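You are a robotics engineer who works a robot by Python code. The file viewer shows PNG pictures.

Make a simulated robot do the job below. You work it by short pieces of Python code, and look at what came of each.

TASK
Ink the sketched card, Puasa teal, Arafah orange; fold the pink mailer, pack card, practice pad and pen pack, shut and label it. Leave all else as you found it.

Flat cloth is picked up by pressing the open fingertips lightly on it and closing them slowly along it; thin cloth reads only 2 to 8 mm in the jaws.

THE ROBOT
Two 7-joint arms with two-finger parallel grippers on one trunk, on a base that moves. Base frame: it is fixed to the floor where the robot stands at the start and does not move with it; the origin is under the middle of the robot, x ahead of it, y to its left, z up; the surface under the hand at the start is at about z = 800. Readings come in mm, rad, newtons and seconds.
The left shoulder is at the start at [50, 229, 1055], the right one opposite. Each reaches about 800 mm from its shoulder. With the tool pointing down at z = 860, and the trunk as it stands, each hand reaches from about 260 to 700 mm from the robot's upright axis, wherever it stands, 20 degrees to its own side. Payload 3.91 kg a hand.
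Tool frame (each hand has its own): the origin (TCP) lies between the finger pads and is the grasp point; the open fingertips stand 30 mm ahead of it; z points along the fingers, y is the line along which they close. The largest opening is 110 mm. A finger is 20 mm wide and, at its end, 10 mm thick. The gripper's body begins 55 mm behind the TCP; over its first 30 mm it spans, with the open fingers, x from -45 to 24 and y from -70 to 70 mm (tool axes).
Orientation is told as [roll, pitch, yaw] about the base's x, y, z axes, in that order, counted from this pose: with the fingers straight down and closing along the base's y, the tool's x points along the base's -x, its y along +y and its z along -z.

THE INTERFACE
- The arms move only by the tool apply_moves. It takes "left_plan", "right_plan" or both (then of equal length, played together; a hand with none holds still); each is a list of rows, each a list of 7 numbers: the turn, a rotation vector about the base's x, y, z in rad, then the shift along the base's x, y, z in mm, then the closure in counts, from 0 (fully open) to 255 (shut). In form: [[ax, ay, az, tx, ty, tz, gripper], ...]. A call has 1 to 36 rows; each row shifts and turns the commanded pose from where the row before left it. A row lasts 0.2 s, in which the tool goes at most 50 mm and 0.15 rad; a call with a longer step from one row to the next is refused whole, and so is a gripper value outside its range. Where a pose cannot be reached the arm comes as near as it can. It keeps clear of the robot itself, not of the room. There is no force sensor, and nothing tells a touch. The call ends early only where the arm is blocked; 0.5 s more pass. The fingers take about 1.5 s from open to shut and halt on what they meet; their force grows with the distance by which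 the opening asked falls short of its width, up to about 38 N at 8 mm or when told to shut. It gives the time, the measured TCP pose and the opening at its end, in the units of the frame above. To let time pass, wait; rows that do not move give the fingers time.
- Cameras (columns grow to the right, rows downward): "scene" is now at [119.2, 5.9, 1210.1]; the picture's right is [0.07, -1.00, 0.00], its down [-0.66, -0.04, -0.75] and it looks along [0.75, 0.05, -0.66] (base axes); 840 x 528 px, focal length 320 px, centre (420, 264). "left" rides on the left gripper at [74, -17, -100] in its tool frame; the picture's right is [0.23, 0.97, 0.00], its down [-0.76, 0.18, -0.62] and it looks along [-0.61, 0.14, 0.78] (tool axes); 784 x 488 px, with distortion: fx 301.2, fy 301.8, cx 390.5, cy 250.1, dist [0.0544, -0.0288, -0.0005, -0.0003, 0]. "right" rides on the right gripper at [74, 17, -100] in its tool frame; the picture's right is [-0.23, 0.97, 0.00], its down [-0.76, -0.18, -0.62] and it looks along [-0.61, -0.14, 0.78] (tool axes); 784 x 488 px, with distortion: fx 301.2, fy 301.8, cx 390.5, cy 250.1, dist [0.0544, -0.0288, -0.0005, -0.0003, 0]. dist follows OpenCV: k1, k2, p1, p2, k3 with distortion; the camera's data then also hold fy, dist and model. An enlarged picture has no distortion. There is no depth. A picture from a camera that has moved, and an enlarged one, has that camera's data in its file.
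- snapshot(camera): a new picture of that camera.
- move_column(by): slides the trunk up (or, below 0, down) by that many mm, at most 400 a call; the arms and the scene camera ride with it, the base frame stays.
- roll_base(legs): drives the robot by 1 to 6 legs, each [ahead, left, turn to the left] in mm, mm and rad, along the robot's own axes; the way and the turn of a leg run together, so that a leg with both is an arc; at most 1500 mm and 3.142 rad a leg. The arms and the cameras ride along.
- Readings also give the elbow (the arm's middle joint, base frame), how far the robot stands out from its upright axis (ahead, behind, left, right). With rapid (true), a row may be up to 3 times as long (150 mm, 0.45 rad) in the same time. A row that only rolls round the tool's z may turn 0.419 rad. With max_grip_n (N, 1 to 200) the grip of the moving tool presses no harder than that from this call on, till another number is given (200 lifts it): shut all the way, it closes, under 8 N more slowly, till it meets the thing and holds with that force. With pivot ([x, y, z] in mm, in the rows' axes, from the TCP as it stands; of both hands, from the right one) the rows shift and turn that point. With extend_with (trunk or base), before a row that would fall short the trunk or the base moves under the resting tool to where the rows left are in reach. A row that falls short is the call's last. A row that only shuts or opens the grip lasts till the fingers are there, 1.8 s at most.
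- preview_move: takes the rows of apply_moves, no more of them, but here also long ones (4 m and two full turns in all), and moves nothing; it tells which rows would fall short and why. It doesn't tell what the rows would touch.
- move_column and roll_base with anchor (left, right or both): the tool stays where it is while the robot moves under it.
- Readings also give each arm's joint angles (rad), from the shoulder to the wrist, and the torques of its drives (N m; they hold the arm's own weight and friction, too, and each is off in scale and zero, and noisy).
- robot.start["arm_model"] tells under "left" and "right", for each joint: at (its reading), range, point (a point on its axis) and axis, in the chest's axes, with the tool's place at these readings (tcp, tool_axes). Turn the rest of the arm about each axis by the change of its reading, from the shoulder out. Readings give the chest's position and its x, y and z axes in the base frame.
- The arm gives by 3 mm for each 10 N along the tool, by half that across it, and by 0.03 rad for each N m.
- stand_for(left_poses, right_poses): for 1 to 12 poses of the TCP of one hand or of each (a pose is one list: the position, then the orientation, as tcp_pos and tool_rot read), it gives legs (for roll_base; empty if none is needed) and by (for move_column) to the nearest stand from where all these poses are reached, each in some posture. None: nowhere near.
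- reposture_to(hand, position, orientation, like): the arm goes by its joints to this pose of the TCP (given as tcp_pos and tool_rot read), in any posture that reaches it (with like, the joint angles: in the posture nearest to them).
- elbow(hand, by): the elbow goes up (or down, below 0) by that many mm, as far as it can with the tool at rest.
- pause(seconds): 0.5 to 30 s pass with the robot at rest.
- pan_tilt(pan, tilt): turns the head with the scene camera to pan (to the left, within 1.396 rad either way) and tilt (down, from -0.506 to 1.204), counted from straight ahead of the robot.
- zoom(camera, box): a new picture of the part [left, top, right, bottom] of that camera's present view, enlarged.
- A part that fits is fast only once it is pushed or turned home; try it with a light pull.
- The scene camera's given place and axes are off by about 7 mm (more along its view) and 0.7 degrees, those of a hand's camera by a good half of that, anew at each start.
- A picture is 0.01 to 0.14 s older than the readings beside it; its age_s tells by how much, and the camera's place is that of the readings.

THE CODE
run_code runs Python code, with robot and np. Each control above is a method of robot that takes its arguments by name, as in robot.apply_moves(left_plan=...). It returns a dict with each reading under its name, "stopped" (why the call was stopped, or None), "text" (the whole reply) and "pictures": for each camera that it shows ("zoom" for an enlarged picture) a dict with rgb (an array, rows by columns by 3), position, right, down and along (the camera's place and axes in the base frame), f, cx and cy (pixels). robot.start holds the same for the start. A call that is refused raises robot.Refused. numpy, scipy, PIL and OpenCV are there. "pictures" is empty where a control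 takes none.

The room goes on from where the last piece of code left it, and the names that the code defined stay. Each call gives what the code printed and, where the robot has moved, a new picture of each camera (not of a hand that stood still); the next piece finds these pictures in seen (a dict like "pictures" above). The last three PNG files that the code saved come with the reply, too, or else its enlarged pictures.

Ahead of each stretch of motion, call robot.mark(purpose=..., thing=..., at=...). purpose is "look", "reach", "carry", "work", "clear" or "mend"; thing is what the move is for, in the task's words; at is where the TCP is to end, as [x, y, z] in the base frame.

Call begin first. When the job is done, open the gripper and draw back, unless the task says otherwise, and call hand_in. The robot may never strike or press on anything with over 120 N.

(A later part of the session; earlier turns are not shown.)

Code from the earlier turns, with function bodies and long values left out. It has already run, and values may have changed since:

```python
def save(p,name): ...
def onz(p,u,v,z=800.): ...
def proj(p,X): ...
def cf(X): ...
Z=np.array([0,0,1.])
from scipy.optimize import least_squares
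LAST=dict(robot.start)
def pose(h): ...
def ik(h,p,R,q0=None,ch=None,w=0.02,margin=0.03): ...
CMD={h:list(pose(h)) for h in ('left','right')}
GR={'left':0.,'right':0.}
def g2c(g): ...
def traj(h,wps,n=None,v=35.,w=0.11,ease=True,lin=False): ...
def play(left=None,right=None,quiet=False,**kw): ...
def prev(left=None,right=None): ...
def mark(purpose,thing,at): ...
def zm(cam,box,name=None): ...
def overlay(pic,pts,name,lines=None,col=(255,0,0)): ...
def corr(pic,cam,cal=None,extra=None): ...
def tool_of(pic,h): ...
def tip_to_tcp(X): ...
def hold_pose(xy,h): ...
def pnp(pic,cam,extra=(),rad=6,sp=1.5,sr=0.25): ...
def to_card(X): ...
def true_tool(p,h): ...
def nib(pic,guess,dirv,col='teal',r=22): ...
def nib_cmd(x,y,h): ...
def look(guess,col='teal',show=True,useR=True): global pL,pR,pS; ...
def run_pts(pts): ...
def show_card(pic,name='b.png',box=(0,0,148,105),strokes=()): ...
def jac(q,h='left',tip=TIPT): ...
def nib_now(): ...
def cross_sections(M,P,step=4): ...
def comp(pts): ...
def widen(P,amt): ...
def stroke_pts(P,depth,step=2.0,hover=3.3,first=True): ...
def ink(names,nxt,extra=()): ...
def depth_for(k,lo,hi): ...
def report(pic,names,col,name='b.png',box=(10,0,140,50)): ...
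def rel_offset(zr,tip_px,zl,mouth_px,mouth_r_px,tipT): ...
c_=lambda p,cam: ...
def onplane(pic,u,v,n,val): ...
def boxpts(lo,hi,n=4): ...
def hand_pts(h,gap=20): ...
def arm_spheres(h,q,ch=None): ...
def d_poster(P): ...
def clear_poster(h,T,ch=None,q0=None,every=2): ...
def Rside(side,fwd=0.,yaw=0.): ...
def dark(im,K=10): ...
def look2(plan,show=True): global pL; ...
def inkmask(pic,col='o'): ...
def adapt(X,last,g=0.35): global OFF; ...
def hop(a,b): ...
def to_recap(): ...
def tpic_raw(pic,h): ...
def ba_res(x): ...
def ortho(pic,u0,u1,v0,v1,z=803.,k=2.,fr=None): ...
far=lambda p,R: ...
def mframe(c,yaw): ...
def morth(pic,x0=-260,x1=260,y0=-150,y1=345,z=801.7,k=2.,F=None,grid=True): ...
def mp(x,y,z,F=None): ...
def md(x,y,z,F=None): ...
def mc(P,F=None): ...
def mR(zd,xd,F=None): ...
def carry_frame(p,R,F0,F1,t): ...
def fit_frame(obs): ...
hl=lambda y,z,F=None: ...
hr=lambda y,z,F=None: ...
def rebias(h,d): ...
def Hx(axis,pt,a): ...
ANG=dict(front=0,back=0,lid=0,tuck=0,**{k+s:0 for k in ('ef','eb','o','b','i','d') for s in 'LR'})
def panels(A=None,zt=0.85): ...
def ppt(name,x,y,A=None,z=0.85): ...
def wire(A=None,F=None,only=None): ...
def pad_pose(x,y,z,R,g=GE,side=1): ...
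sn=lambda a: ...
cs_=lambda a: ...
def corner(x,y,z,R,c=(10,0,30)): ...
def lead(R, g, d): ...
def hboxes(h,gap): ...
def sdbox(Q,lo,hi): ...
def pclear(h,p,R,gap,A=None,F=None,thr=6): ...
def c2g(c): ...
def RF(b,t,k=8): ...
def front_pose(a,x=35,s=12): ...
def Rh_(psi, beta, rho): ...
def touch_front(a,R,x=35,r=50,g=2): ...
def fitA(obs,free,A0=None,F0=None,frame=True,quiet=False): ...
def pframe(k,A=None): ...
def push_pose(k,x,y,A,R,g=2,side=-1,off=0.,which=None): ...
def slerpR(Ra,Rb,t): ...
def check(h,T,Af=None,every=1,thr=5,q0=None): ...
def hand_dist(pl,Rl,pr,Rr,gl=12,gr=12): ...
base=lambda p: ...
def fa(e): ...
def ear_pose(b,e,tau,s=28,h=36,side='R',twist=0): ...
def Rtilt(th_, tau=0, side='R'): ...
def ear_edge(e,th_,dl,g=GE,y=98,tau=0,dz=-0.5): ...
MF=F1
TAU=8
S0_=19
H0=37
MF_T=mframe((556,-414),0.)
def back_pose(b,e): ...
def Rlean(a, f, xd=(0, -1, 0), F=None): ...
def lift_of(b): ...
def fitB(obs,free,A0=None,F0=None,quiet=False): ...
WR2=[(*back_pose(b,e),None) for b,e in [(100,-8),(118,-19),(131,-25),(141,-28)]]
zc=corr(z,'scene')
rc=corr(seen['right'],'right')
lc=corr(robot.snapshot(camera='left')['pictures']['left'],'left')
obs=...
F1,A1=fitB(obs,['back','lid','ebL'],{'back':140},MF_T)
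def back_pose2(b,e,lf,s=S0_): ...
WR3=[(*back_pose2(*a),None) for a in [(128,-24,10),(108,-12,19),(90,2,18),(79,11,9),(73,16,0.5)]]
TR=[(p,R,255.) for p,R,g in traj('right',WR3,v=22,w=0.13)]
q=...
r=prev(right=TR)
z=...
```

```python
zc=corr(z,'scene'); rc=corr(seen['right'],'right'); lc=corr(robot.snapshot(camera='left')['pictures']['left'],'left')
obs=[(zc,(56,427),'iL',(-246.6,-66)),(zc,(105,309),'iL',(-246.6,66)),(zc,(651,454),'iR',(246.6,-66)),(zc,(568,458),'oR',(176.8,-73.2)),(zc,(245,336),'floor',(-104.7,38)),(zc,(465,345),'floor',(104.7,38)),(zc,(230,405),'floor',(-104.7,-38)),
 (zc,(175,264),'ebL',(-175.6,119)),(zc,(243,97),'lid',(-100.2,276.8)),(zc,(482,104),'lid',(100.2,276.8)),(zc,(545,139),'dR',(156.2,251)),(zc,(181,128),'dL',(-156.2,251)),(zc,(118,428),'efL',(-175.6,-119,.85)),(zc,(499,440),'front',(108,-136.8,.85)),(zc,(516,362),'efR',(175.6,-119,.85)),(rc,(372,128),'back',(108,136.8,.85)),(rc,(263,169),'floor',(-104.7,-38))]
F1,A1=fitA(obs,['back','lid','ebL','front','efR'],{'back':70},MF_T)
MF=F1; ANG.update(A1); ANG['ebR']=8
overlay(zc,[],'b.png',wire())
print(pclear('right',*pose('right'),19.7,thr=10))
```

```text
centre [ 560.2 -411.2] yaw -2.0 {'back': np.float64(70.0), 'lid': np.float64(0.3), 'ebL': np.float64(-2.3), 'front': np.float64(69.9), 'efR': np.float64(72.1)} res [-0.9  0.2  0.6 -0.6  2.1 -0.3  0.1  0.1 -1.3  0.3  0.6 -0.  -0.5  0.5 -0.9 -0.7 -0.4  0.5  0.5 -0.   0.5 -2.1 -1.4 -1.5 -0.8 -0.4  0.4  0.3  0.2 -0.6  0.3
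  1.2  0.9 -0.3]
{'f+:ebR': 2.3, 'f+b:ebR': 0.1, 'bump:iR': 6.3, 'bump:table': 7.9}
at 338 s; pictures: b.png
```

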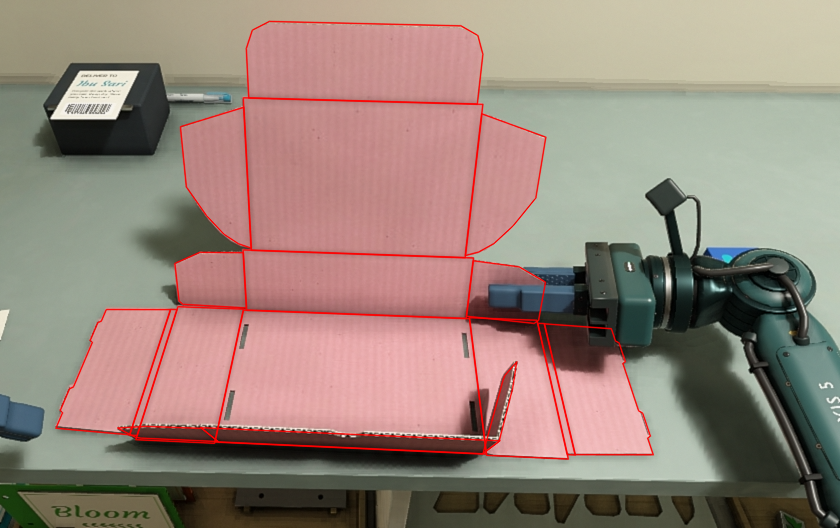

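```python
RV=Rlean(0,0); pr,Rr=CMD['right']
f_,Rp=pframe('back'); rad=Rp[:,1]; nb=-Rp[:,2]
PH_R=mp(45,5,24.7)
W=[(pr+md(22,0,0)+rad*26+nb*3,Rr,None),(mp(178,62,104),slerpR(Rr,RV,.18),30),(mp(120,20,118),slerpR(Rr,RV,.62),60),(mp(58,6,92),RV,76),(mp(45,5,44),RV,76)]
TR=traj('right',W,v=32,w=0.14)
TR+=[(mp(45,5,z_),RV,g2c(76)) for z_ in (35,28,24.7)]
check('right',TR,every=1,thr=8)
RLe0=Rlean(-36,24); RLe1=Rlean(-36,16)
pL0=push_pose('efL',-158,-105,{},RLe0,off=7)
TL=traj('left',[(pL0+md(-25,-16,22),RLe0,None),(pL0,RLe0,None)],n=6)
check('left',TL,thr=8)
TLp=[(CMD['left'][0],CMD['left'][1],GR['left'])]*(len(TR)-len(TL))+TL
prev(left=TLp,right=TR)
```

```text
0 [168.  80.  56.] [ 0.36  0.43 -0.08  1.4  -1.39  1.37 -1.06] e 0.0 elb z 862 {'f+:ebR': 6.2, 'f+b:ebR': 5.6} hands 385
1 [178.  83.  74.] [ 0.41  0.46 -0.08  1.39 -1.38  1.42 -1.05] e 0.0 elb z 872 {} hands 395
2 [179.  77.  89.] [ 0.46  0.49 -0.11  1.4  -1.38  1.5  -1.1 ] e 0.0 elb z 882 {} hands 392
3 [178.  68. 100.] [ 0.5   0.52 -0.14  1.42 -1.39  1.57 -1.14] e 0.0 elb z 891 {} hands 388
4 [178.  60. 105.] [ 0.54  0.53 -0.17  1.43 -1.4   1.63 -1.2 ] e 0.0 elb z 899 {} hands 385
5 [175.  54. 108.] [ 0.58  0.54 -0.21  1.44 -1.42  1.69 -1.26] e 0.0 elb z 906 {} hands 382
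6 [169.  47. 111.] [ 0.62  0.55 -0.26  1.46 -1.45  1.74 -1.32] e 0.0 elb z 912 {} hands 377
7 [161.  41. 113.] [ 0.66  0.54 -0.31  1.48 -1.49  1.78 -1.37] e 0.0 elb z 918 {} hands 371
8 [152.  35. 115.] [ 0.7   0.54 -0.36  1.51 -1.52  1.82 -1.42] e 0.0 elb z 924 {} hands 359
9 [142.  30. 117.] [ 0.74  0.52 -0.41  1.54 -1.57  1.85 -1.47] e 0.0 elb z 930 {} hands 345
10 [132.  25. 118.] [ 0.78  0.51 -0.47  1.56 -1.61  1.88 -1.52] e 0.0 elb z 935 {} hands 331
11 [123.  21. 118.] [ 0.82  0.49 -0.53  1.59 -1.66  1.91 -1.57] e 0.0 elb z 941 {} hands 318
12 [114.  18. 118.] [ 0.86  0.47 -0.59  1.61 -1.71  1.93 -1.63] e 0.0 elb z 947 {} hands 306
13 [105.  15. 116.] [ 0.89  0.45 -0.65  1.63 -1.76  1.95 -1.68] e 0.0 elb z 953 {} hands 294
14 [ 95.  12. 114.] [ 0.92  0.43 -0.71  1.65 -1.82  1.97 -1.74] e 0.0 elb z 958 {} hands 279
15 [ 85.  10. 110.] [ 0.95  0.41 -0.78  1.67 -1.87  1.98 -1.8 ] e 0.0 elb z 963 {} hands 265
16 [ 75.   8. 105.] [ 0.98  0.39 -0.86  1.69 -1.93  1.98 -1.85] e 0.0 elb z 968 {} hands 252
17 [66.  7. 99.] [ 1.01  0.37 -0.93  1.71 -2.    1.98 -1.91] e 0.0 elb z 972 {} hands 242
18 [57.  6. 91.] [ 1.02  0.35 -1.    1.72 -2.06  1.97 -1.96] e 0.0 elb z 974 {} hands 233
19 [49.  5. 62.] [ 0.99  0.33 -1.04  1.69 -2.11  1.91 -1.97] e 0.0 elb z 963 {} hands 220
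20 [45.  5. 44.] [ 0.96  0.33 -1.06  1.67 -2.14  1.87 -1.98] e 0.0 elb z 956 {} hands 214
21 [45.  5. 35.] [ 0.95  0.33 -1.07  1.66 -2.15  1.85 -1.99] e 0.0 elb z 953 {'f+:floor': 3.3, 'f-:floor': 3.3, 'f+:table': 5.0, 'f-:table': 5.0} hands 214
22 [45.  5. 28.] [ 0.94  0.33 -1.08  1.66 -2.16  1.84 -1.99] e 0.0 elb z 950 {'f+:floor': -3.7, 'f-:floor': -3.7, 'f+:table': -2.0, 'f-:table': -2.0} hands 213
23 [45.  5. 25.] [ 0.94  0.33 -1.08  1.65 -2.17  1.83 -1.99] e 0.0 elb z 949 {'f+:floor': -5.0, 'f-:floor': -4.7, 'f+:table': -5.3, 'f-:table': -5.3} hands 213
0 [-231. -118.   91.] [ 0.95  1.51 -1.25  2.35  1.56 -0.77  0.8 ] e 0.0 elb z 1101 {} hands 367
1 [-218. -125.   82.] [ 0.91  1.5  -1.28  2.38  1.48 -0.69  0.85] e 0.0 elb z 1098 {} hands 357
2 [-205. -128.   72.] [ 0.88  1.47 -1.31  2.39  1.4  -0.62  0.9 ] e 0.0 elb z 1091 {} hands 346
3 [-193. -126.   63.] [ 0.86  1.43 -1.32  2.39  1.3  -0.6   0.98] e 0.0 elb z 1081 {} hands 334
4 [-181. -118.   52.] [ 0.85  1.36 -1.33  2.36  1.23 -0.62  1.04] e 0.0 elb z 1066 {} hands 320
5 [-176. -112.   47.] [ 0.84  1.32 -1.33  2.34  1.2  -0.63  1.06] e 0.0 elb z 1058 {'f-:efL': 7.0} hands 312
every row is in reach
at 338 s; pictures: scene
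```

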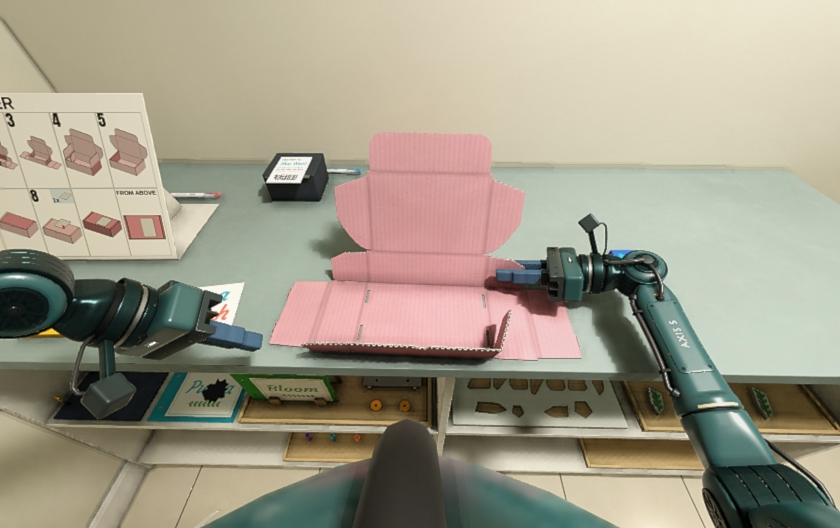

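```python
mark('reach','pink mailer floor and front left ear',PH_R); play(left=TLp,right=TR)
z=zm('scene',(240,120,680,397),'c.png')
```

```text
left uvz [ 453.87 -232.24  847.3 ] err [-0.6  -0.43  0.13] rot err(deg) [ 0.05  0.04 -0.04] gap 0.2 q [ 0.84  1.32 -1.32  2.34  1.21 -0.63  1.05] elb [ 226.  121. 1059.]
right uvz [ 565.7  -454.14  831.9 ] err [2.05 2.25 7.2 ] rot err(deg) [-0.12 -0.11  0.1 ] gap 75.9 q [ 1.18  0.4  -1.37  1.65 -1.93  1.64 -1.89] elb [ 446. -728. 1009.]
at 343 s; pictures: scene, right, left, c.png
```

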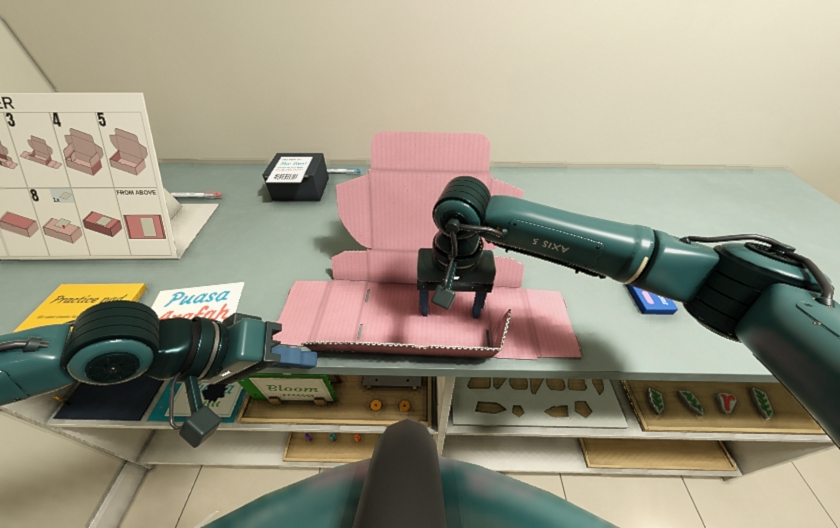

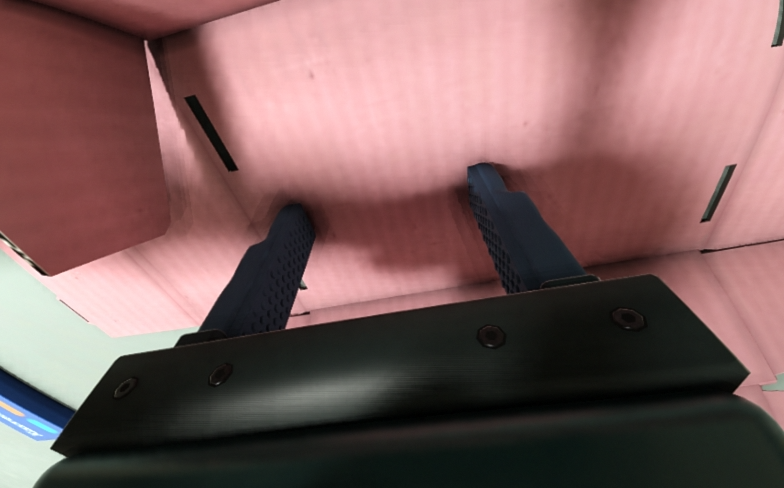

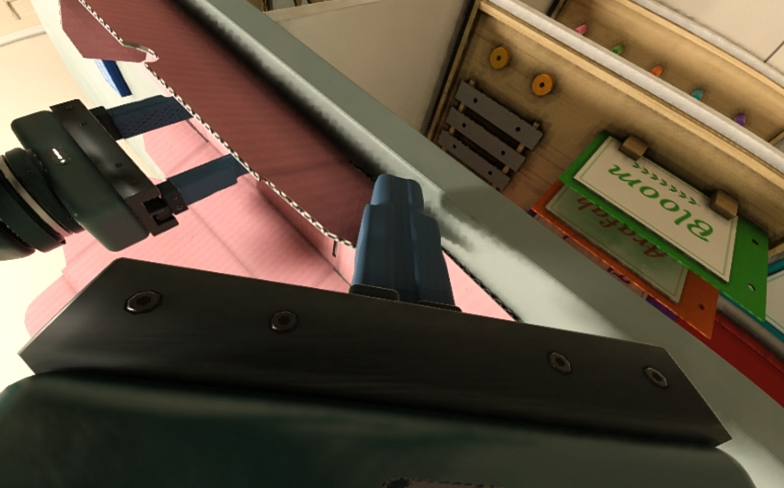

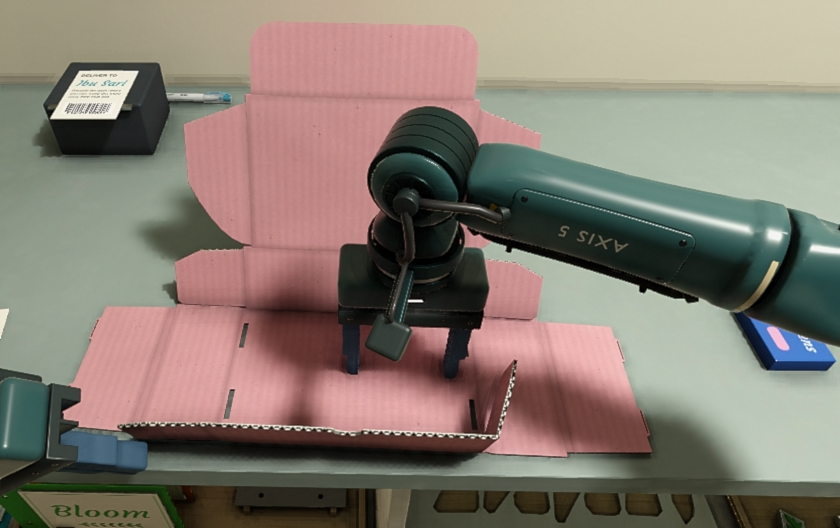

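```python
zc=corr(z,'scene'); rc=corr(seen['right'],'right')
obs=[(zc,(105,307),'iL',(-246.6,66)),(zc,(651,452),'iR',(246.6,-66)),(zc,(612,327),'iR',(246.6,66)),(zc,(568,456),'oR',(176.8,-73.2)),(zc,(245,335),'floor',(-104.7,38)),(zc,(230,403),'floor',(-104.7,-38)),
 (zc,(175,262),'ebL',(-175.6,119)),(zc,(246,95),'lid',(-100.2,276.8)),(zc,(479,101),'lid',(100.2,276.8)),(zc,(185,125),'dL',(-156.2,251)),(zc,(118,427),'efL',(-175.6,-119,.85)),(zc,(499,438),'front',(108,-136.8,.85)),(zc,(516,360),'efR',(175.6,-119,.85)),(zc,(541,277),'ebR',(175.6,119)),(rc,(211,133),'floor',(104.7,-38)),(rc,(718,193),'floor',(-104.7,38))]
F1,A1=fitA(obs,['back','ebL','front','efR','ebR'])
MF=F1; ANG.update(A1)
ES=(0,20,40,60,80,100,118,132,144)
W1=[]
for e in ES:
    R_=slerpR(RLe0,RLe1,e/110); W1.append((push_pose('efL',-158,-105,{'efL':e},R_),R_,None))
q=check('left',[(p,R_,255) for p,R_,g in W1],lambda i:{'efL':ES[i]},thr=6)
RLb0=Rlean(-50,-10); RLb1=Rlean(-48,12)
W2=[]
for e in ES:
    R_=slerpR(RLb0,RLb1,(e-10)/110); W2.append((push_pose('ebL',-158,105,{'ebL':e},R_),R_,None))
q=check('left',[(p,R_,255) for p,R_,g in W2],lambda i:{'ebL':ES[i],'efL':72},thr=10,q0=q)
```

```text
centre [ 559.9 -412. ] yaw -2.0 {'back': np.float64(66.3), 'ebL': np.float64(-0.6), 'front': np.float64(70.0), 'efR': np.float64(72.7), 'ebR': np.float64(0.5)} res [ 1.1  0.6  2.9  0.4 -0.3 -0.3  0.9  0.8 -0.7  0.3  0.1  1.4  0.   0.   0.3 -0.8  1.5 -0.6 -0.9 -2.  -0.1 -0.9  1.2  0.6  0.1 -0.3  2.3 -1.5  3.5 -0.3  0.8
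 -1.1]
0 [-176. -105.   50.] [ 0.85  1.31 -1.31  2.32  1.23 -0.64  1.04] e 0.0 elb z 1056 {'f+:efL': 2.4, 'f-:efL': 0.4} hands 157
1 [-178.  -89.   55.] [ 0.89  1.27 -1.3   2.27  1.33 -0.69  0.97] e 0.0 elb z 1054 {'f+:efL': 5.2, 'f-:efL': 0.8} hands 152
2 [-173.  -72.   62.] [ 0.93  1.22 -1.28  2.21  1.39 -0.75  0.94] e 0.0 elb z 1048 {'f-:efL': 0.7} hands 142
3 [-162.  -57.   67.] [ 0.97  1.15 -1.27  2.16  1.42 -0.81  0.95] e 0.0 elb z 1041 {'f-:efL': 1.3} hands 126
4 [-144.  -46.   71.] [ 1.01  1.07 -1.27  2.13  1.41 -0.86  0.99] e 0.0 elb z 1034 {'f-:efL': 0.9} hands 107
5 [-129.  -42.   73.] [ 1.03  1.01 -1.28  2.1   1.4  -0.89  1.02] e 0.0 elb z 1029 {'f-:efL': 1.0} hands 92
6 [-114.  -43.   72.] [ 1.04  0.96 -1.29  2.1   1.37 -0.91  1.07] e 0.0 elb z 1024 {'f-:efL': 1.0} hands 77
7 [-102.  -47.   71.] [ 1.03  0.93 -1.3   2.12  1.32 -0.92  1.12] e 0.0 elb z 1020 {'f+:efL': 5.0, 'f-:efL': 0.9} hands 67
8 [-93. -53.  69.] [ 1.03  0.92 -1.3   2.13  1.28 -0.92  1.16] e 0.0 elb z 1017 {'f+:efL': 3.5, 'f-:efL': 0.5} hands 61
0 [-181.  101.   45.] [ 1.08  0.55 -1.08  0.94  2.   -1.44  0.1 ] e 0.0 elb z 997 {'f+:ebL': 0.1, 'f+b:ebL': 3.8, 'f-:ebL': -2.3, 'f-b:ebL': 2.8} hands 154
1 [-183.   85.   51.] [ 1.04  0.63 -1.07  1.1   2.   -1.39  0.16] e 0.0 elb z 995 {'f+:ebL': 5.7, 'f-:ebL': 1.0, 'f-b:ebL': 7.7} hands 149
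2 [-179.   68.   59.] [ 1.    0.72 -1.06  1.28  1.99 -1.3   0.25] e 0.0 elb z 994 {'f+:ebL': 7.2, 'f-:ebL': 0.9} hands 140
3 [-167.   52.   65.] [ 0.97  0.78 -1.06  1.44  1.95 -1.21  0.34] e 0.0 elb z 995 {'f+:ebL': 7.9, 'f-:ebL': 1.2} hands 125
4 [-150.   40.   70.] [ 0.96  0.8  -1.07  1.56  1.9  -1.11  0.43] e 0.0 elb z 995 {'f+:ebL': 7.7, 'f-:ebL': 0.9} hands 107
5 [-130.   36.   71.] [ 0.95  0.8  -1.09  1.63  1.83 -1.03  0.52] e 0.0 elb z 993 {'f+:ebL': 6.6, 'f-:ebL': 0.8} hands 87
6 [-115.   37.   70.] [ 0.95  0.79 -1.1   1.67  1.76 -0.97  0.59] e 0.0 elb z 991 {'f+:ebL': 5.0, 'f-:ebL': 0.8} hands 73
7 [-104.   42.   68.] [ 0.96  0.75 -1.12  1.66  1.74 -0.96  0.61] e 0.0 elb z 988 {'f+:ebL': 3.3, 'f-:ebL': 0.3} hands 63
8 [-95.  48.  65.] [ 0.97  0.72 -1.12  1.63  1.73 -0.96  0.62] e 0.0 elb z 986 {'f+:ebL': 1.7, 'f-:ebL': 0.7} hands 57
at 343 s; pictures: none, as the robot has not moved
```

```python
RLb0=Rlean(-50,-14)
T1=traj('left',W1,v=20,w=0.1)
mark('work','pink mailer front left ear',T1[-1][0]); play(left=T1)
zA=zm('scene',(240,200,560,401),'a.png')
pb0=push_pose('ebL',-158,105,{},RLb0,off=6)
W=[(push_pose('efL',-158,-105,{'efL':115},RLe1,off=2),RLe1,None),(push_pose('efL',-160,-105,{'efL':76},RLe1,off=5),slerpR(RLe1,RLb0,.15),None),(mp(-200,10,60),slerpR(RLe1,RLb0,.55),None),(mp(-222,88,52),RLb0,None),(pb0+md(-20,5,2),RLb0,None),(pb0,RLb0,None)]
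T2=traj('left',W,v=30,w=0.12)
check('left',T2,lambda i:{'efL':max(72,140-22*i)},thr=8)
r=prev(left=T2)
```

```text
left uvz [ 511.72 -316.48  869.1 ] err [1.08 1.02 0.3 ] rot err(deg) [-0.16 -0.31  0.12] gap 0.2 q [ 1.04  0.92 -1.32  2.13  1.28 -0.9   1.17] elb [ 336.   64. 1017.]
0 [-105.  -45.   72.] [ 1.05  0.94 -1.31  2.11  1.34 -0.91  1.11] e 0.0 elb z 1023 {} hands 68
1 [-131.  -43.   73.] [ 1.04  1.01 -1.29  2.08  1.47 -0.9   0.97] e 0.0 elb z 1031 {} hands 93
2 [-157.  -46.   71.] [ 1.01  1.08 -1.26  2.04  1.63 -0.9   0.79] e 0.0 elb z 1036 {} hands 118
3 [-178.  -30.   67.] [ 1.    1.07 -1.22  1.91  1.79 -0.97  0.59] e 0.0 elb z 1032 {} hands 137
4 [-194.   -3.   62.] [ 1.    1.   -1.19  1.73  1.92 -1.07  0.43] e 0.0 elb z 1024 {} hands 152
5 [-205.   22.   59.] [ 1.01  0.92 -1.17  1.54  2.   -1.19  0.31] e 0.0 elb z 1017 {} hands 164
6 [-216.   49.   56.] [ 1.05  0.82 -1.16  1.31  2.06 -1.32  0.19] e 0.0 elb z 1012 {} hands 174
7 [-222.   76.   54.] [ 1.1   0.69 -1.16  1.05  2.09 -1.45  0.08] e 0.0 elb z 1010 {} hands 183
8 [-216.  101.   49.] [ 1.15  0.55 -1.17  0.8   2.09 -1.54 -0.01] e 0.0 elb z 1012 {} hands 185
9 [-195.  113.   43.] [ 1.16  0.48 -1.17  0.72  2.08 -1.53 -0.02] e 0.0 elb z 1012 {} hands 170
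10 [-181.  108.   42.] [ 1.15  0.49 -1.18  0.79  2.08 -1.49  0.02] e 0.0 elb z 1008 {'f+:ebL': 7.2, 'f-:ebL': 3.6, 'f-b:ebL': 6.2} hands 156
every row is in reach
at 346 s; pictures: scene, left, a.png
```

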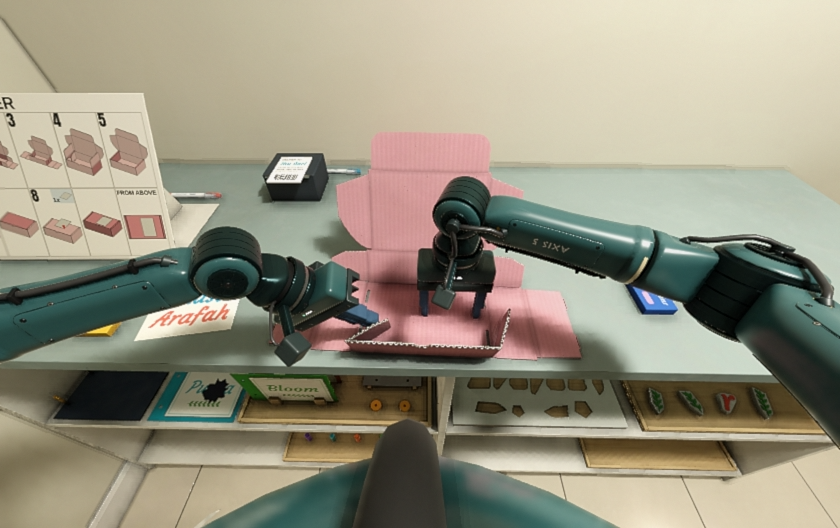

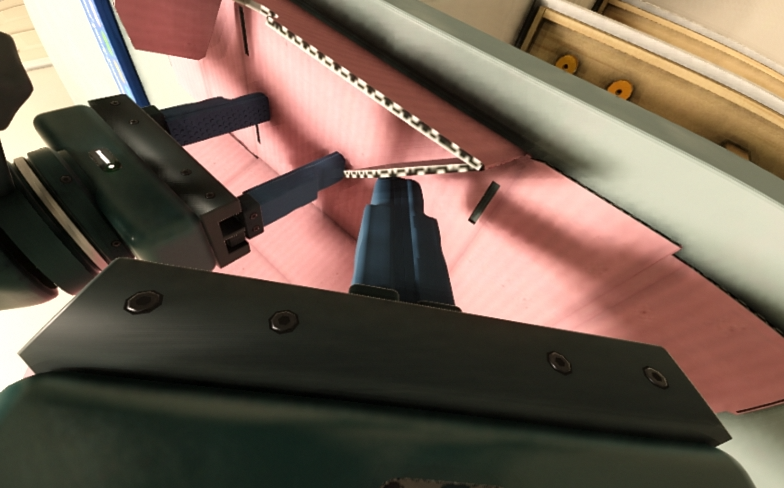

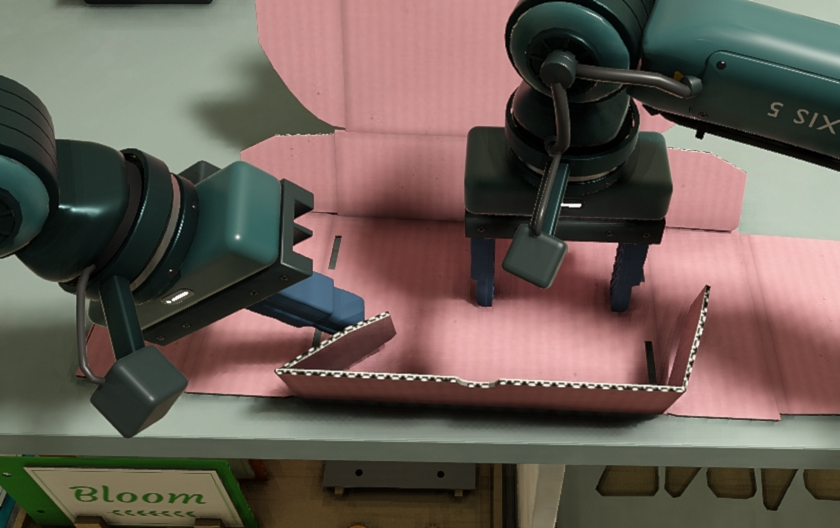

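```python
ANG['efL']=72.
mark('reach','pink mailer back left ear',T2[-1][0]); play(left=T2)
zA=zm('scene',(240,180,560,381),'a.png')
W2=[]
for e in ES:
    R_=slerpR(RLb0,RLb1,(e-10)/110); W2.append((push_pose('ebL',-158,105,{'ebL':e},R_),R_,None))
T3=traj('left',W2,v=20,w=0.1)
r=prev(left=T3)
```

```text
left uvz [ 675.64 -235.19  841.1 ] err [ 1.03 -0.04 -0.56] rot err(deg) [-0.02  0.1  -0.1 ] gap 0.2 q [ 1.16  0.49 -1.22  0.78  2.12 -1.48  0.  ] elb [ 420.  -42. 1012.]
every row is in reach
at 349 s; pictures: scene, left, a.png
```

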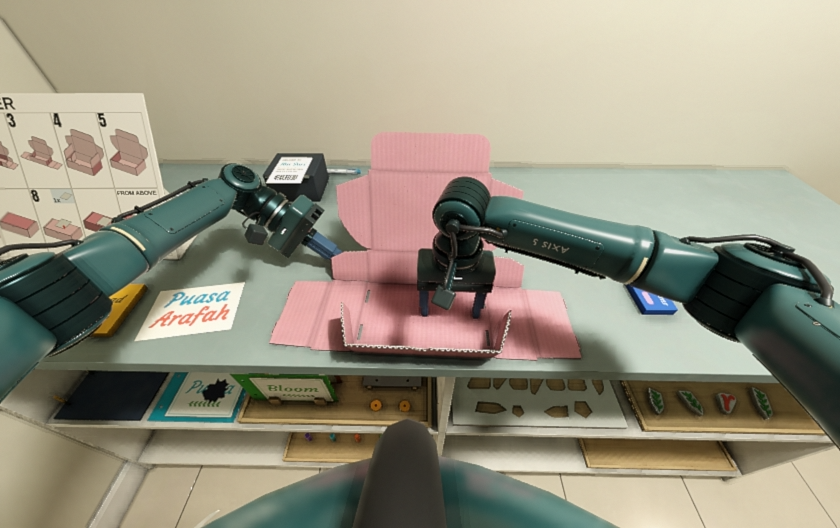

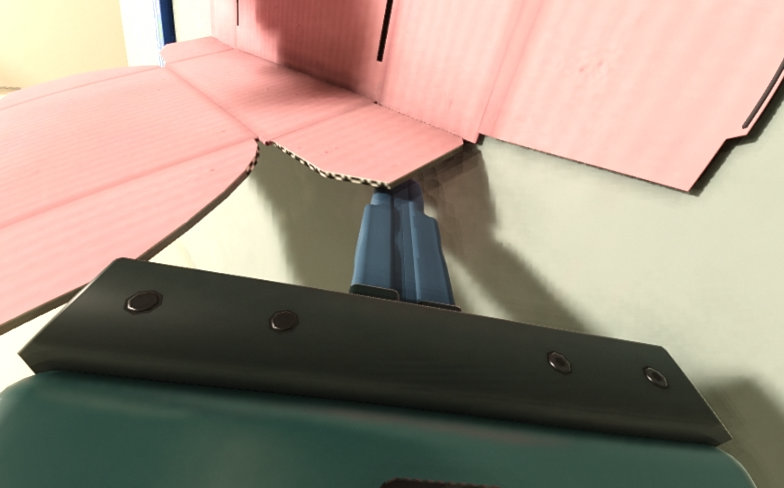

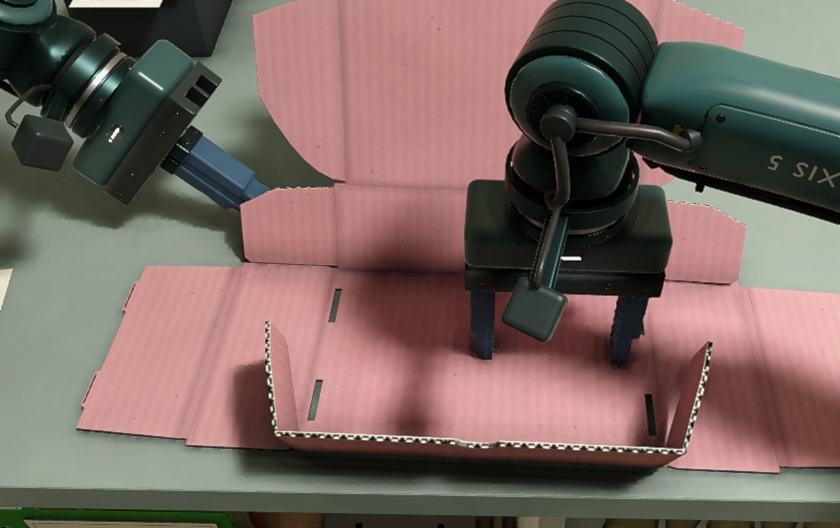

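```python
mark('work','pink mailer back left ear',T3[-1][0]); play(left=T3)
zA=zm('scene',(240,180,560,381),'a.png')
GS=45.
def sidep(sg,X,z,th_,g=GS,ref='L',y=0):
    R=Rlean(sg*th_,0); c=np.array([0,{'L':sg*(g/2+10),'Q':sg*g/2,'G':-sg*g/2,'C':0}[ref],30.])
    return mp(sg*X,y,z)-R@c,R
ph,Rh0=sidep(-1,258,16,-2)
W=[(push_pose('ebL',-158,105,{'ebL':115},RLb1,off=2),RLb1,None),(push_pose('ebL',-160,105,{'ebL':72},RLb1,off=6),slerpR(RLb1,Rh0,.1),None),(mp(-235,15,62),slerpR(RLb1,Rh0,.6),25),(ph,Rh0,GS)]
T=traj('left',W,v=30,w=0.12)
check('left',T,lambda i:{'ebL':max(72,140-22*i)},thr=8)
r=prev(left=T)
if 'every' in r['text']:
    mark('reach','pink mailer left side wall',T[-1][0]); play(left=T)
    z=zm('scene',(200,200,560,426),'c.png'); zl=zm('left',(150,60,550,309),'b.png')
```

```text
left uvz [ 611.73 -319.69  864.7 ] err [ 0.87 -1.   -0.7 ] rot err(deg) [ 0.15  0.01 -0.  ] gap 0.2 q [ 1.07  0.75 -1.28  1.62  1.82 -0.87  0.6 ] elb [ 373.   26. 1008.]
0 [-107.   39.   69.] [ 1.07  0.8  -1.27  1.67  1.83 -0.88  0.59] e 0.0 elb z 1012 {} hands 65
1 [-133.   37.   70.] [ 1.07  0.85 -1.26  1.67  1.86 -0.92  0.55] e 0.0 elb z 1018 {} hands 89
2 [-160.   41.   69.] [ 1.09  0.88 -1.26  1.64  1.86 -0.98  0.51] e 0.0 elb z 1025 {} hands 118
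3 [-181.   40.   67.] [ 1.13  0.9  -1.29  1.64  1.81 -1.05  0.55] e 0.0 elb z 1035 {} hands 138
4 [-198.   33.   66.] [ 1.18  0.92 -1.32  1.66  1.74 -1.12  0.6 ] e 0.0 elb z 1045 {} hands 156
5 [-215.   24.   64.] [ 1.22  0.94 -1.35  1.7   1.67 -1.19  0.65] e 0.0 elb z 1053 {} hands 168
6 [-231.   16.   63.] [ 1.25  0.95 -1.39  1.73  1.61 -1.26  0.69] e 0.0 elb z 1060 {} hands 176
7 [-248.   11.   60.] [ 1.28  0.96 -1.42  1.74  1.54 -1.33  0.71] e 0.0 elb z 1065 {} hands 186
8 [-265.    6.   55.] [ 1.3   0.95 -1.45  1.75  1.48 -1.4   0.73] e 0.0 elb z 1069 {} hands 196
9 [-281.    2.   50.] [ 1.32  0.95 -1.49  1.75  1.42 -1.46  0.75] e 0.0 elb z 1071 {} hands 206
10 [-289.    0.   47.] [ 1.33  0.95 -1.51  1.75  1.38 -1.49  0.76] e 0.0 elb z 1072 {} hands 210
every row is in reach
left uvz [ 571.18 -121.8   846.4 ] err [ 1.13  0.97 -0.72] rot err(deg) [-0.28  0.01  0.04] gap 45.5 q [ 1.34  0.95 -1.53  1.75  1.39 -1.48  0.75] elb [ 351.   69. 1076.]
at 354 s; pictures: scene, left, a.png, c.png, b.png
```

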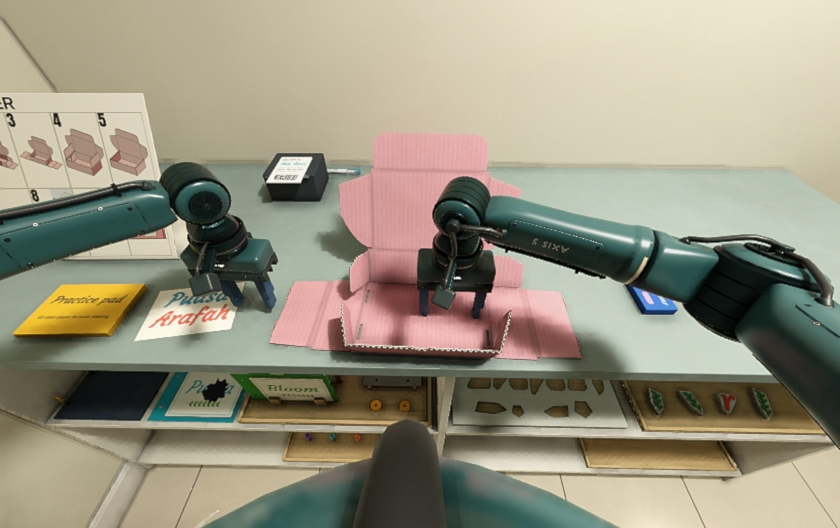

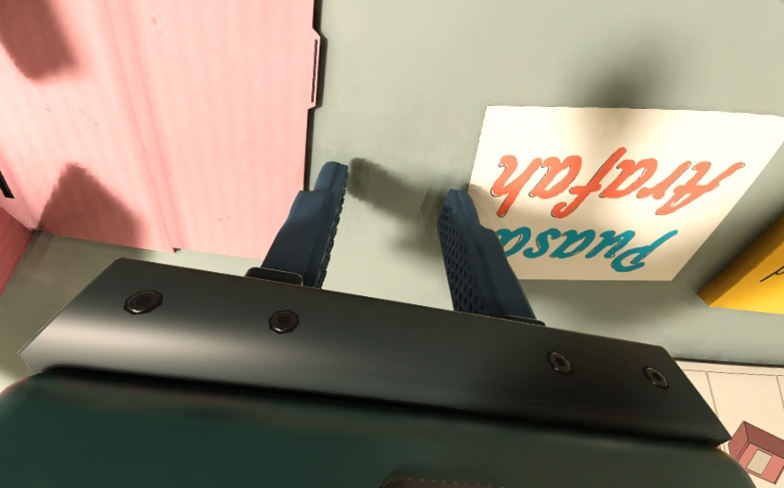

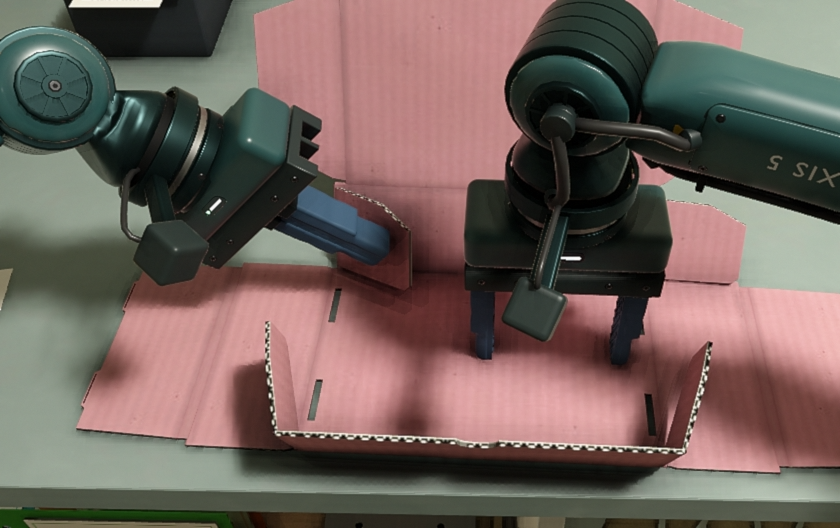

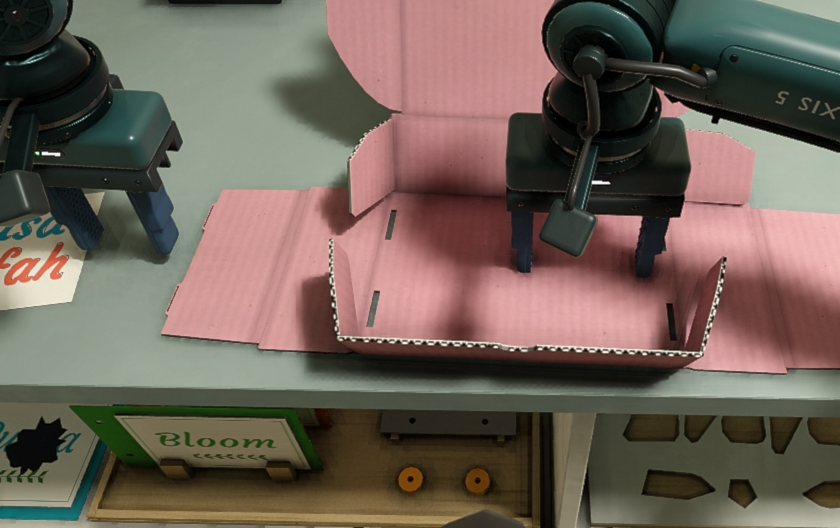

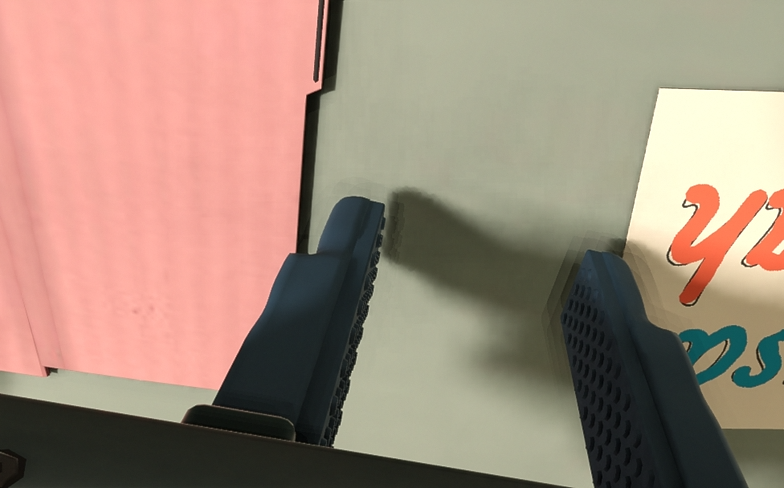

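```python
zlc=corr(zl,'left'); zc=corr(z,'scene'); lc=corr(seen['left'],'left')
for uv in [(307,96),(299,240),(48,372)]: print(mc(onz(zlc,*uv,801.7)).round(1))
F1,A1=fitA([(zc,(162,334),'iL',(-246.6,-66)),(zc,(222,191),'iL',(-246.6,66)),(zc,(391,225),'floor',(-104.7,38)),(zc,(373,308),'floor',(-104.7,-38)),(zc,(672,322),'floor',(104.7,-38)),(zc,(787,373),'oR',(176.8,-73.2)),(zc,(338,338),'front',(-108,-136.8,.85)),(zc,(703,354),'front',(108,-136.8,.85)),(zc,(331,240),'efL',(-175.6,-119,.85)),(zc,(349,163),'ebL',(-175.6,119,.85)),(zc,(394,113),'back',(-108,136.8,.85))],['front','back','efL','ebL'],{'ebL':70})
ANG.update(A1)
print('hand by camera',mc(tool_of(zl,'left')[0]),'cmd',mc(CMD['left'][0]))
from scipy.optimize import minimize
def chain(a):
    P=[np.array([111.2,0.85])]; t=0
    for L_,x in zip((65.6,6.4,63.4),a): t+=x; P.append(P[-1]+L_*np.array([np.cos(t),np.sin(t)]))
    return np.array(P)
def fingers2(X,z,th_,g,ref):
    y=np.array([cs_(th_),-sn(th_)]); up=np.array([sn(th_),cs_(th_)])
    C=np.array([X,z])-y*{'L':-(g/2+10),'Q':-g/2,'G':g/2,'C':0}[ref]
    return C,y,up
def rect_sd(Q,C,y,up,g):
    l=np.stack([(Q-C)@y,(Q-C)@up],1); out=[]
    for s in (1,-1):
        for lo,hi in (((g/2,0),(g/2+10,28)),((g/2,28),(g/2+15,85))):
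            d=np.abs(l*[s,1]-(np.array(lo)+hi)/2)-(np.array(hi)-lo)/2; out.append(np.linalg.norm(np.maximum(d,0),axis=1)+np.minimum(d.max(1),0))
    return np.array(out)
def sim2(K,n=12,a0=(0.02,0.01,0.01),rest=(0,0,0),show=True):
    a=np.array(a0,float); out=[]
    def cen(k): C,y,up=fingers2(*k); return np.r_[C,k[2],k[3]]
    KK=[cen(k) for k in K]
    for i in range(len(K)-1):
        for t in np.linspace(0,1,n+1)[1:]:
            s=KK[i]*(1-t)+KK[i+1]*t; C,y,up=fingers2(s[0],s[1],s[2],s[3],'C')
            def E(x):
                P=chain(x); Q=np.vstack([np.linspace(P[0],P[1],66),np.linspace(P[1],P[2],7),np.linspace(P[2],P[3],64)])
                d=rect_sd(Q,C,y,up,s[3]).min(1)-0.85
                return ((x-rest)**2).sum()+0.5*(np.minimum(d,0)**2).max()+50*min(x[0],0)**2
            a=minimize(E,a+[0.01,0.005,0.005],method='Nelder-Mead',options=dict(xatol=2e-3,fatol=1e-4,initial_simplex=a+np.vstack([np.zeros(3),np.eye(3)*0.02]))).x
        P=chain(a); d=[rect_sd(np.vstack([np.linspace(P[j],P[j+1],60) for j in range(3)]),C,y,up,s[3])[k:k+2].min() for k in (0,2)]
        Lc=C-y*(s[3]/2+10)
        if show: print(K[i+1],'theta',round(np.degrees(a[0])),'phi',round(np.degrees(a[1]+a[2])),'edge',P[3].round(),'Lc',Lc.round(),'from edge',round(np.linalg.norm(Lc-P[3])),'guard/lead gap',np.round(d,1))
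        out.append(a.copy())
    return out
KS=[(240,28,0,45,'L'),(226,50,12,45,'L'),(198,74,30,45,'L'),(160,94,48,45,'L'),(150,48,60,45,'G'),(130,48,62,45,'G'),(113,49,60,45,'G'),(112.5,48,40,45,'G'),(112.3,46,20,45,'G'),(112.2,42,5,45,'G'),(112.1,30,0,42,'G'),(112.1,21,0,32,'G'),(112.1,18,0,20,'G'),(112.1,18,0,8.5,'G')]
o=sim2(KS,a0=(0.16,0.08,0.08))
```

```text
[-246.5  -22.1    1.7]
[-246.8   13.2    1.7]
[-177.3   72.8    1.7]
centre [ 560.5 -411.5] yaw -2.1 {'front': np.float64(68.1), 'back': np.float64(62.7), 'efL': np.float64(74.8), 'ebL': np.float64(74.3)} res [-1.2  0.6  0.6 -1.   0.3 -0.9  0.8  0.5  0.4 -0.3  0.6  0.1 -0.4 -0.1  0.7  0.5 -0.3 -1.4  0.1 -0.6 -1.8  1.5]
hand by camera [-289.61    2.03   45.97] cmd [-289.43    0.     47.12]
(226, 50, 12, 45, 'L') theta 18 phi 21 edge [228.  64.] Lc [226.  50.] from edge 15 guard/lead gap [55.8  0.8]
(198, 74, 30, 45, 'L') theta 29 phi 30 edge [207.  91.] Lc [198.  74.] from edge 19 guard/lead gap [55.8  0.8]
(160, 94, 48, 45, 'L') theta 46 phi 43 edge [160. 118.] Lc [160.  94.] from edge 24 guard/lead gap [38.1  0.7]
(150, 48, 60, 45, 'G') theta 62 phi 63 edge [106. 117.] Lc [122.  96.] from edge 27 guard/lead gap [11.9  0.9]
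(130, 48, 62, 45, 'G') theta 74 phi 63 edge [ 81. 113.] Lc [104.  97.] from edge 29 guard/lead gap [5.  0.7]
(113, 49, 60, 45, 'G') theta 89 phi 53 edge [ 60. 111.] Lc [86. 97.] from edge 30 guard/lead gap [0.9 0.7]
(112.5, 48, 40, 45, 'G') theta 89 phi 81 edge [45. 82.] Lc [70. 83.] from edge 25 guard/lead gap [0.9 0.8]
(112.3, 46, 20, 45, 'G') theta 89 phi 105 edge [45. 55.] Lc [61. 65.] from edge 18 guard/lead gap [0.7 0.5]
(112.2, 42, 5, 45, 'G') theta 90 phi 122 edge [52. 36.] Lc [57. 47.] from edge 12 guard/lead gap [0.8 0.7]
(112.1, 30, 0, 42, 'G') theta 90 phi 139 edge [63. 21.] Lc [60. 30.] from edge 9 guard/lead gap [0.8 0.8]
(112.1, 21, 0, 32, 'G') theta 90 phi 153 edge [76. 11.] Lc [70. 21.] from edge 11 guard/lead gap [0.8 0.6]
(112.1, 18, 0, 20, 'G') theta 90 phi 166 edge [90.  6.] Lc [82. 18.] from edge 14 guard/lead gap [0.7 0.7]
(112.1, 18, 0, 8.5, 'G') theta 90 phi 179 edge [104.   3.] Lc [94. 18.] from edge 18 guard/lead gap [0.7 0.7]
at 354 s; pictures: none, as the robot has not moved
```

```python
def side_rows(sg,K,y=0): return [(*sidep(sg,k[0],k[1],k[2],k[3],k[4],y),g2c(k[3])) for k in K]
KE=[(254,5,-2),(252,-3.5,-2),(248.5,-4,-2),(245,-4,-2),(243,-3.5,-2),(242.7,-0.5,-2),(242.2,4,-2),(241.2,11,-2),(239.3,19,-2),(236.5,28,-1),(231,39,3),(223,51,9),(212,63,16),(198,74,24)]
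KE=[k+(GS,'L') for k in KE]
T=side_rows(-1,KE)
r=prev(left=T)
if 'every' in r['text']:
    mark('work','pink mailer left side wall',T[-1][0]); play(left=T)
    z=zm('scene',(200,200,560,426),'c.png')
```

```text
every row is in reach
left uvz [ 569.03 -171.69  888.4 ] err [0.71 0.59 0.21] rot err(deg) [ 0.16 -0.06  0.1 ] gap 44.9 q [ 1.25  1.02 -1.33  1.75  1.74 -1.32  0.61] elb [ 326.   80. 1065.]
at 357 s; pictures: scene, left, c.png
```

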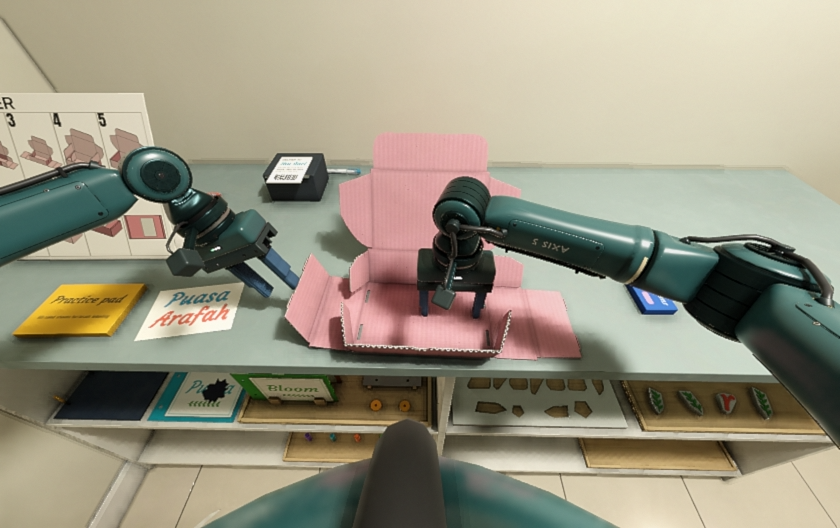

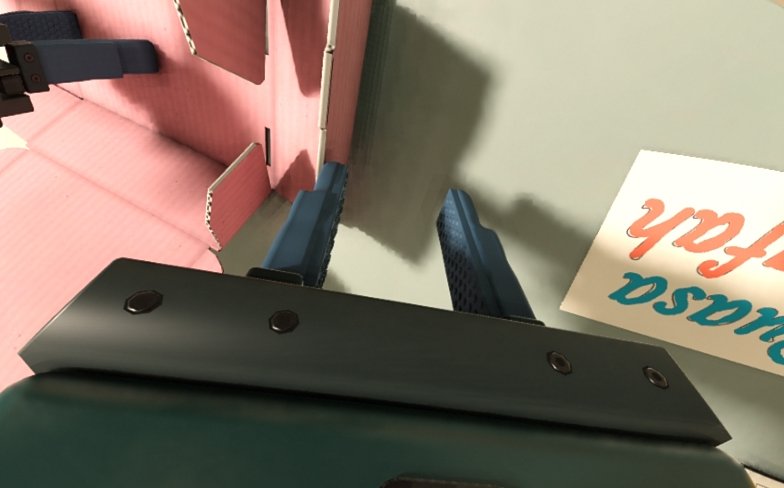

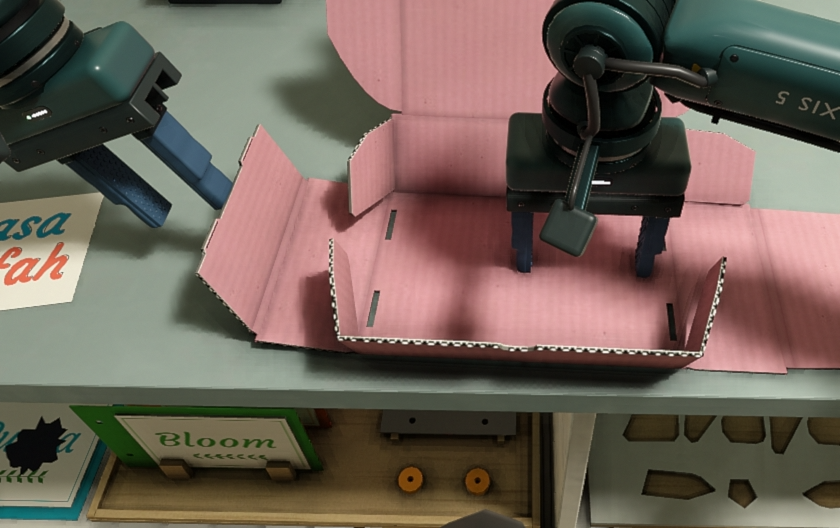

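```python
zc=corr(z,'scene'); lc=corr(seen['left'],'left')
def fitS(obs,s,A0=None):
    A={**ANG,**(A0 or {})}
    def un(x): return {**A,'o'+s:x[0],'b'+s:x[1]/2,'i'+s:x[1]/2}
    def f(x):
        P=panels(un(x)); return np.concatenate([proj(p,mp(*(P[k][0]@np.array([m[0],m[1],m[2] if len(m)>2 else .85,1]))[:3]))[0]-uv for p,uv,k,m in obs])
    r=least_squares(f,[A['o'+s],A['b'+s]+A['i'+s]]); print('theta,phi',r.x.round(1),'res',r.fun.round(1),'edge',chain(np.radians([r.x[0],r.x[1]/2,r.x[1]/2]))[3].round(1)); return un(r.x)
A1=fitS([(zc,(197,273),'iL',(-246.6,-66)),(zc,(258,125),'iL',(-246.6,66)),(zc,(253,340),'oL',(-176.8,-73.2))],'L',{'oL':15,'bL':30,'iL':30})
print(pclear('left',*pose('left'),45,A1)); overlay(lc,[],'b.png',wire(A1,only=['iL','oL']))
zl=zm('left',(250,100,410,200),'a.png')
```

```text
theta,phi [11.3 61.8] res [-0.5  0.3  0.4 -1.1  3.6  0.8] edge [198.8  78.6]
{'f-:iL': 0.5}
at 357 s; pictures: b.png, a.png
```

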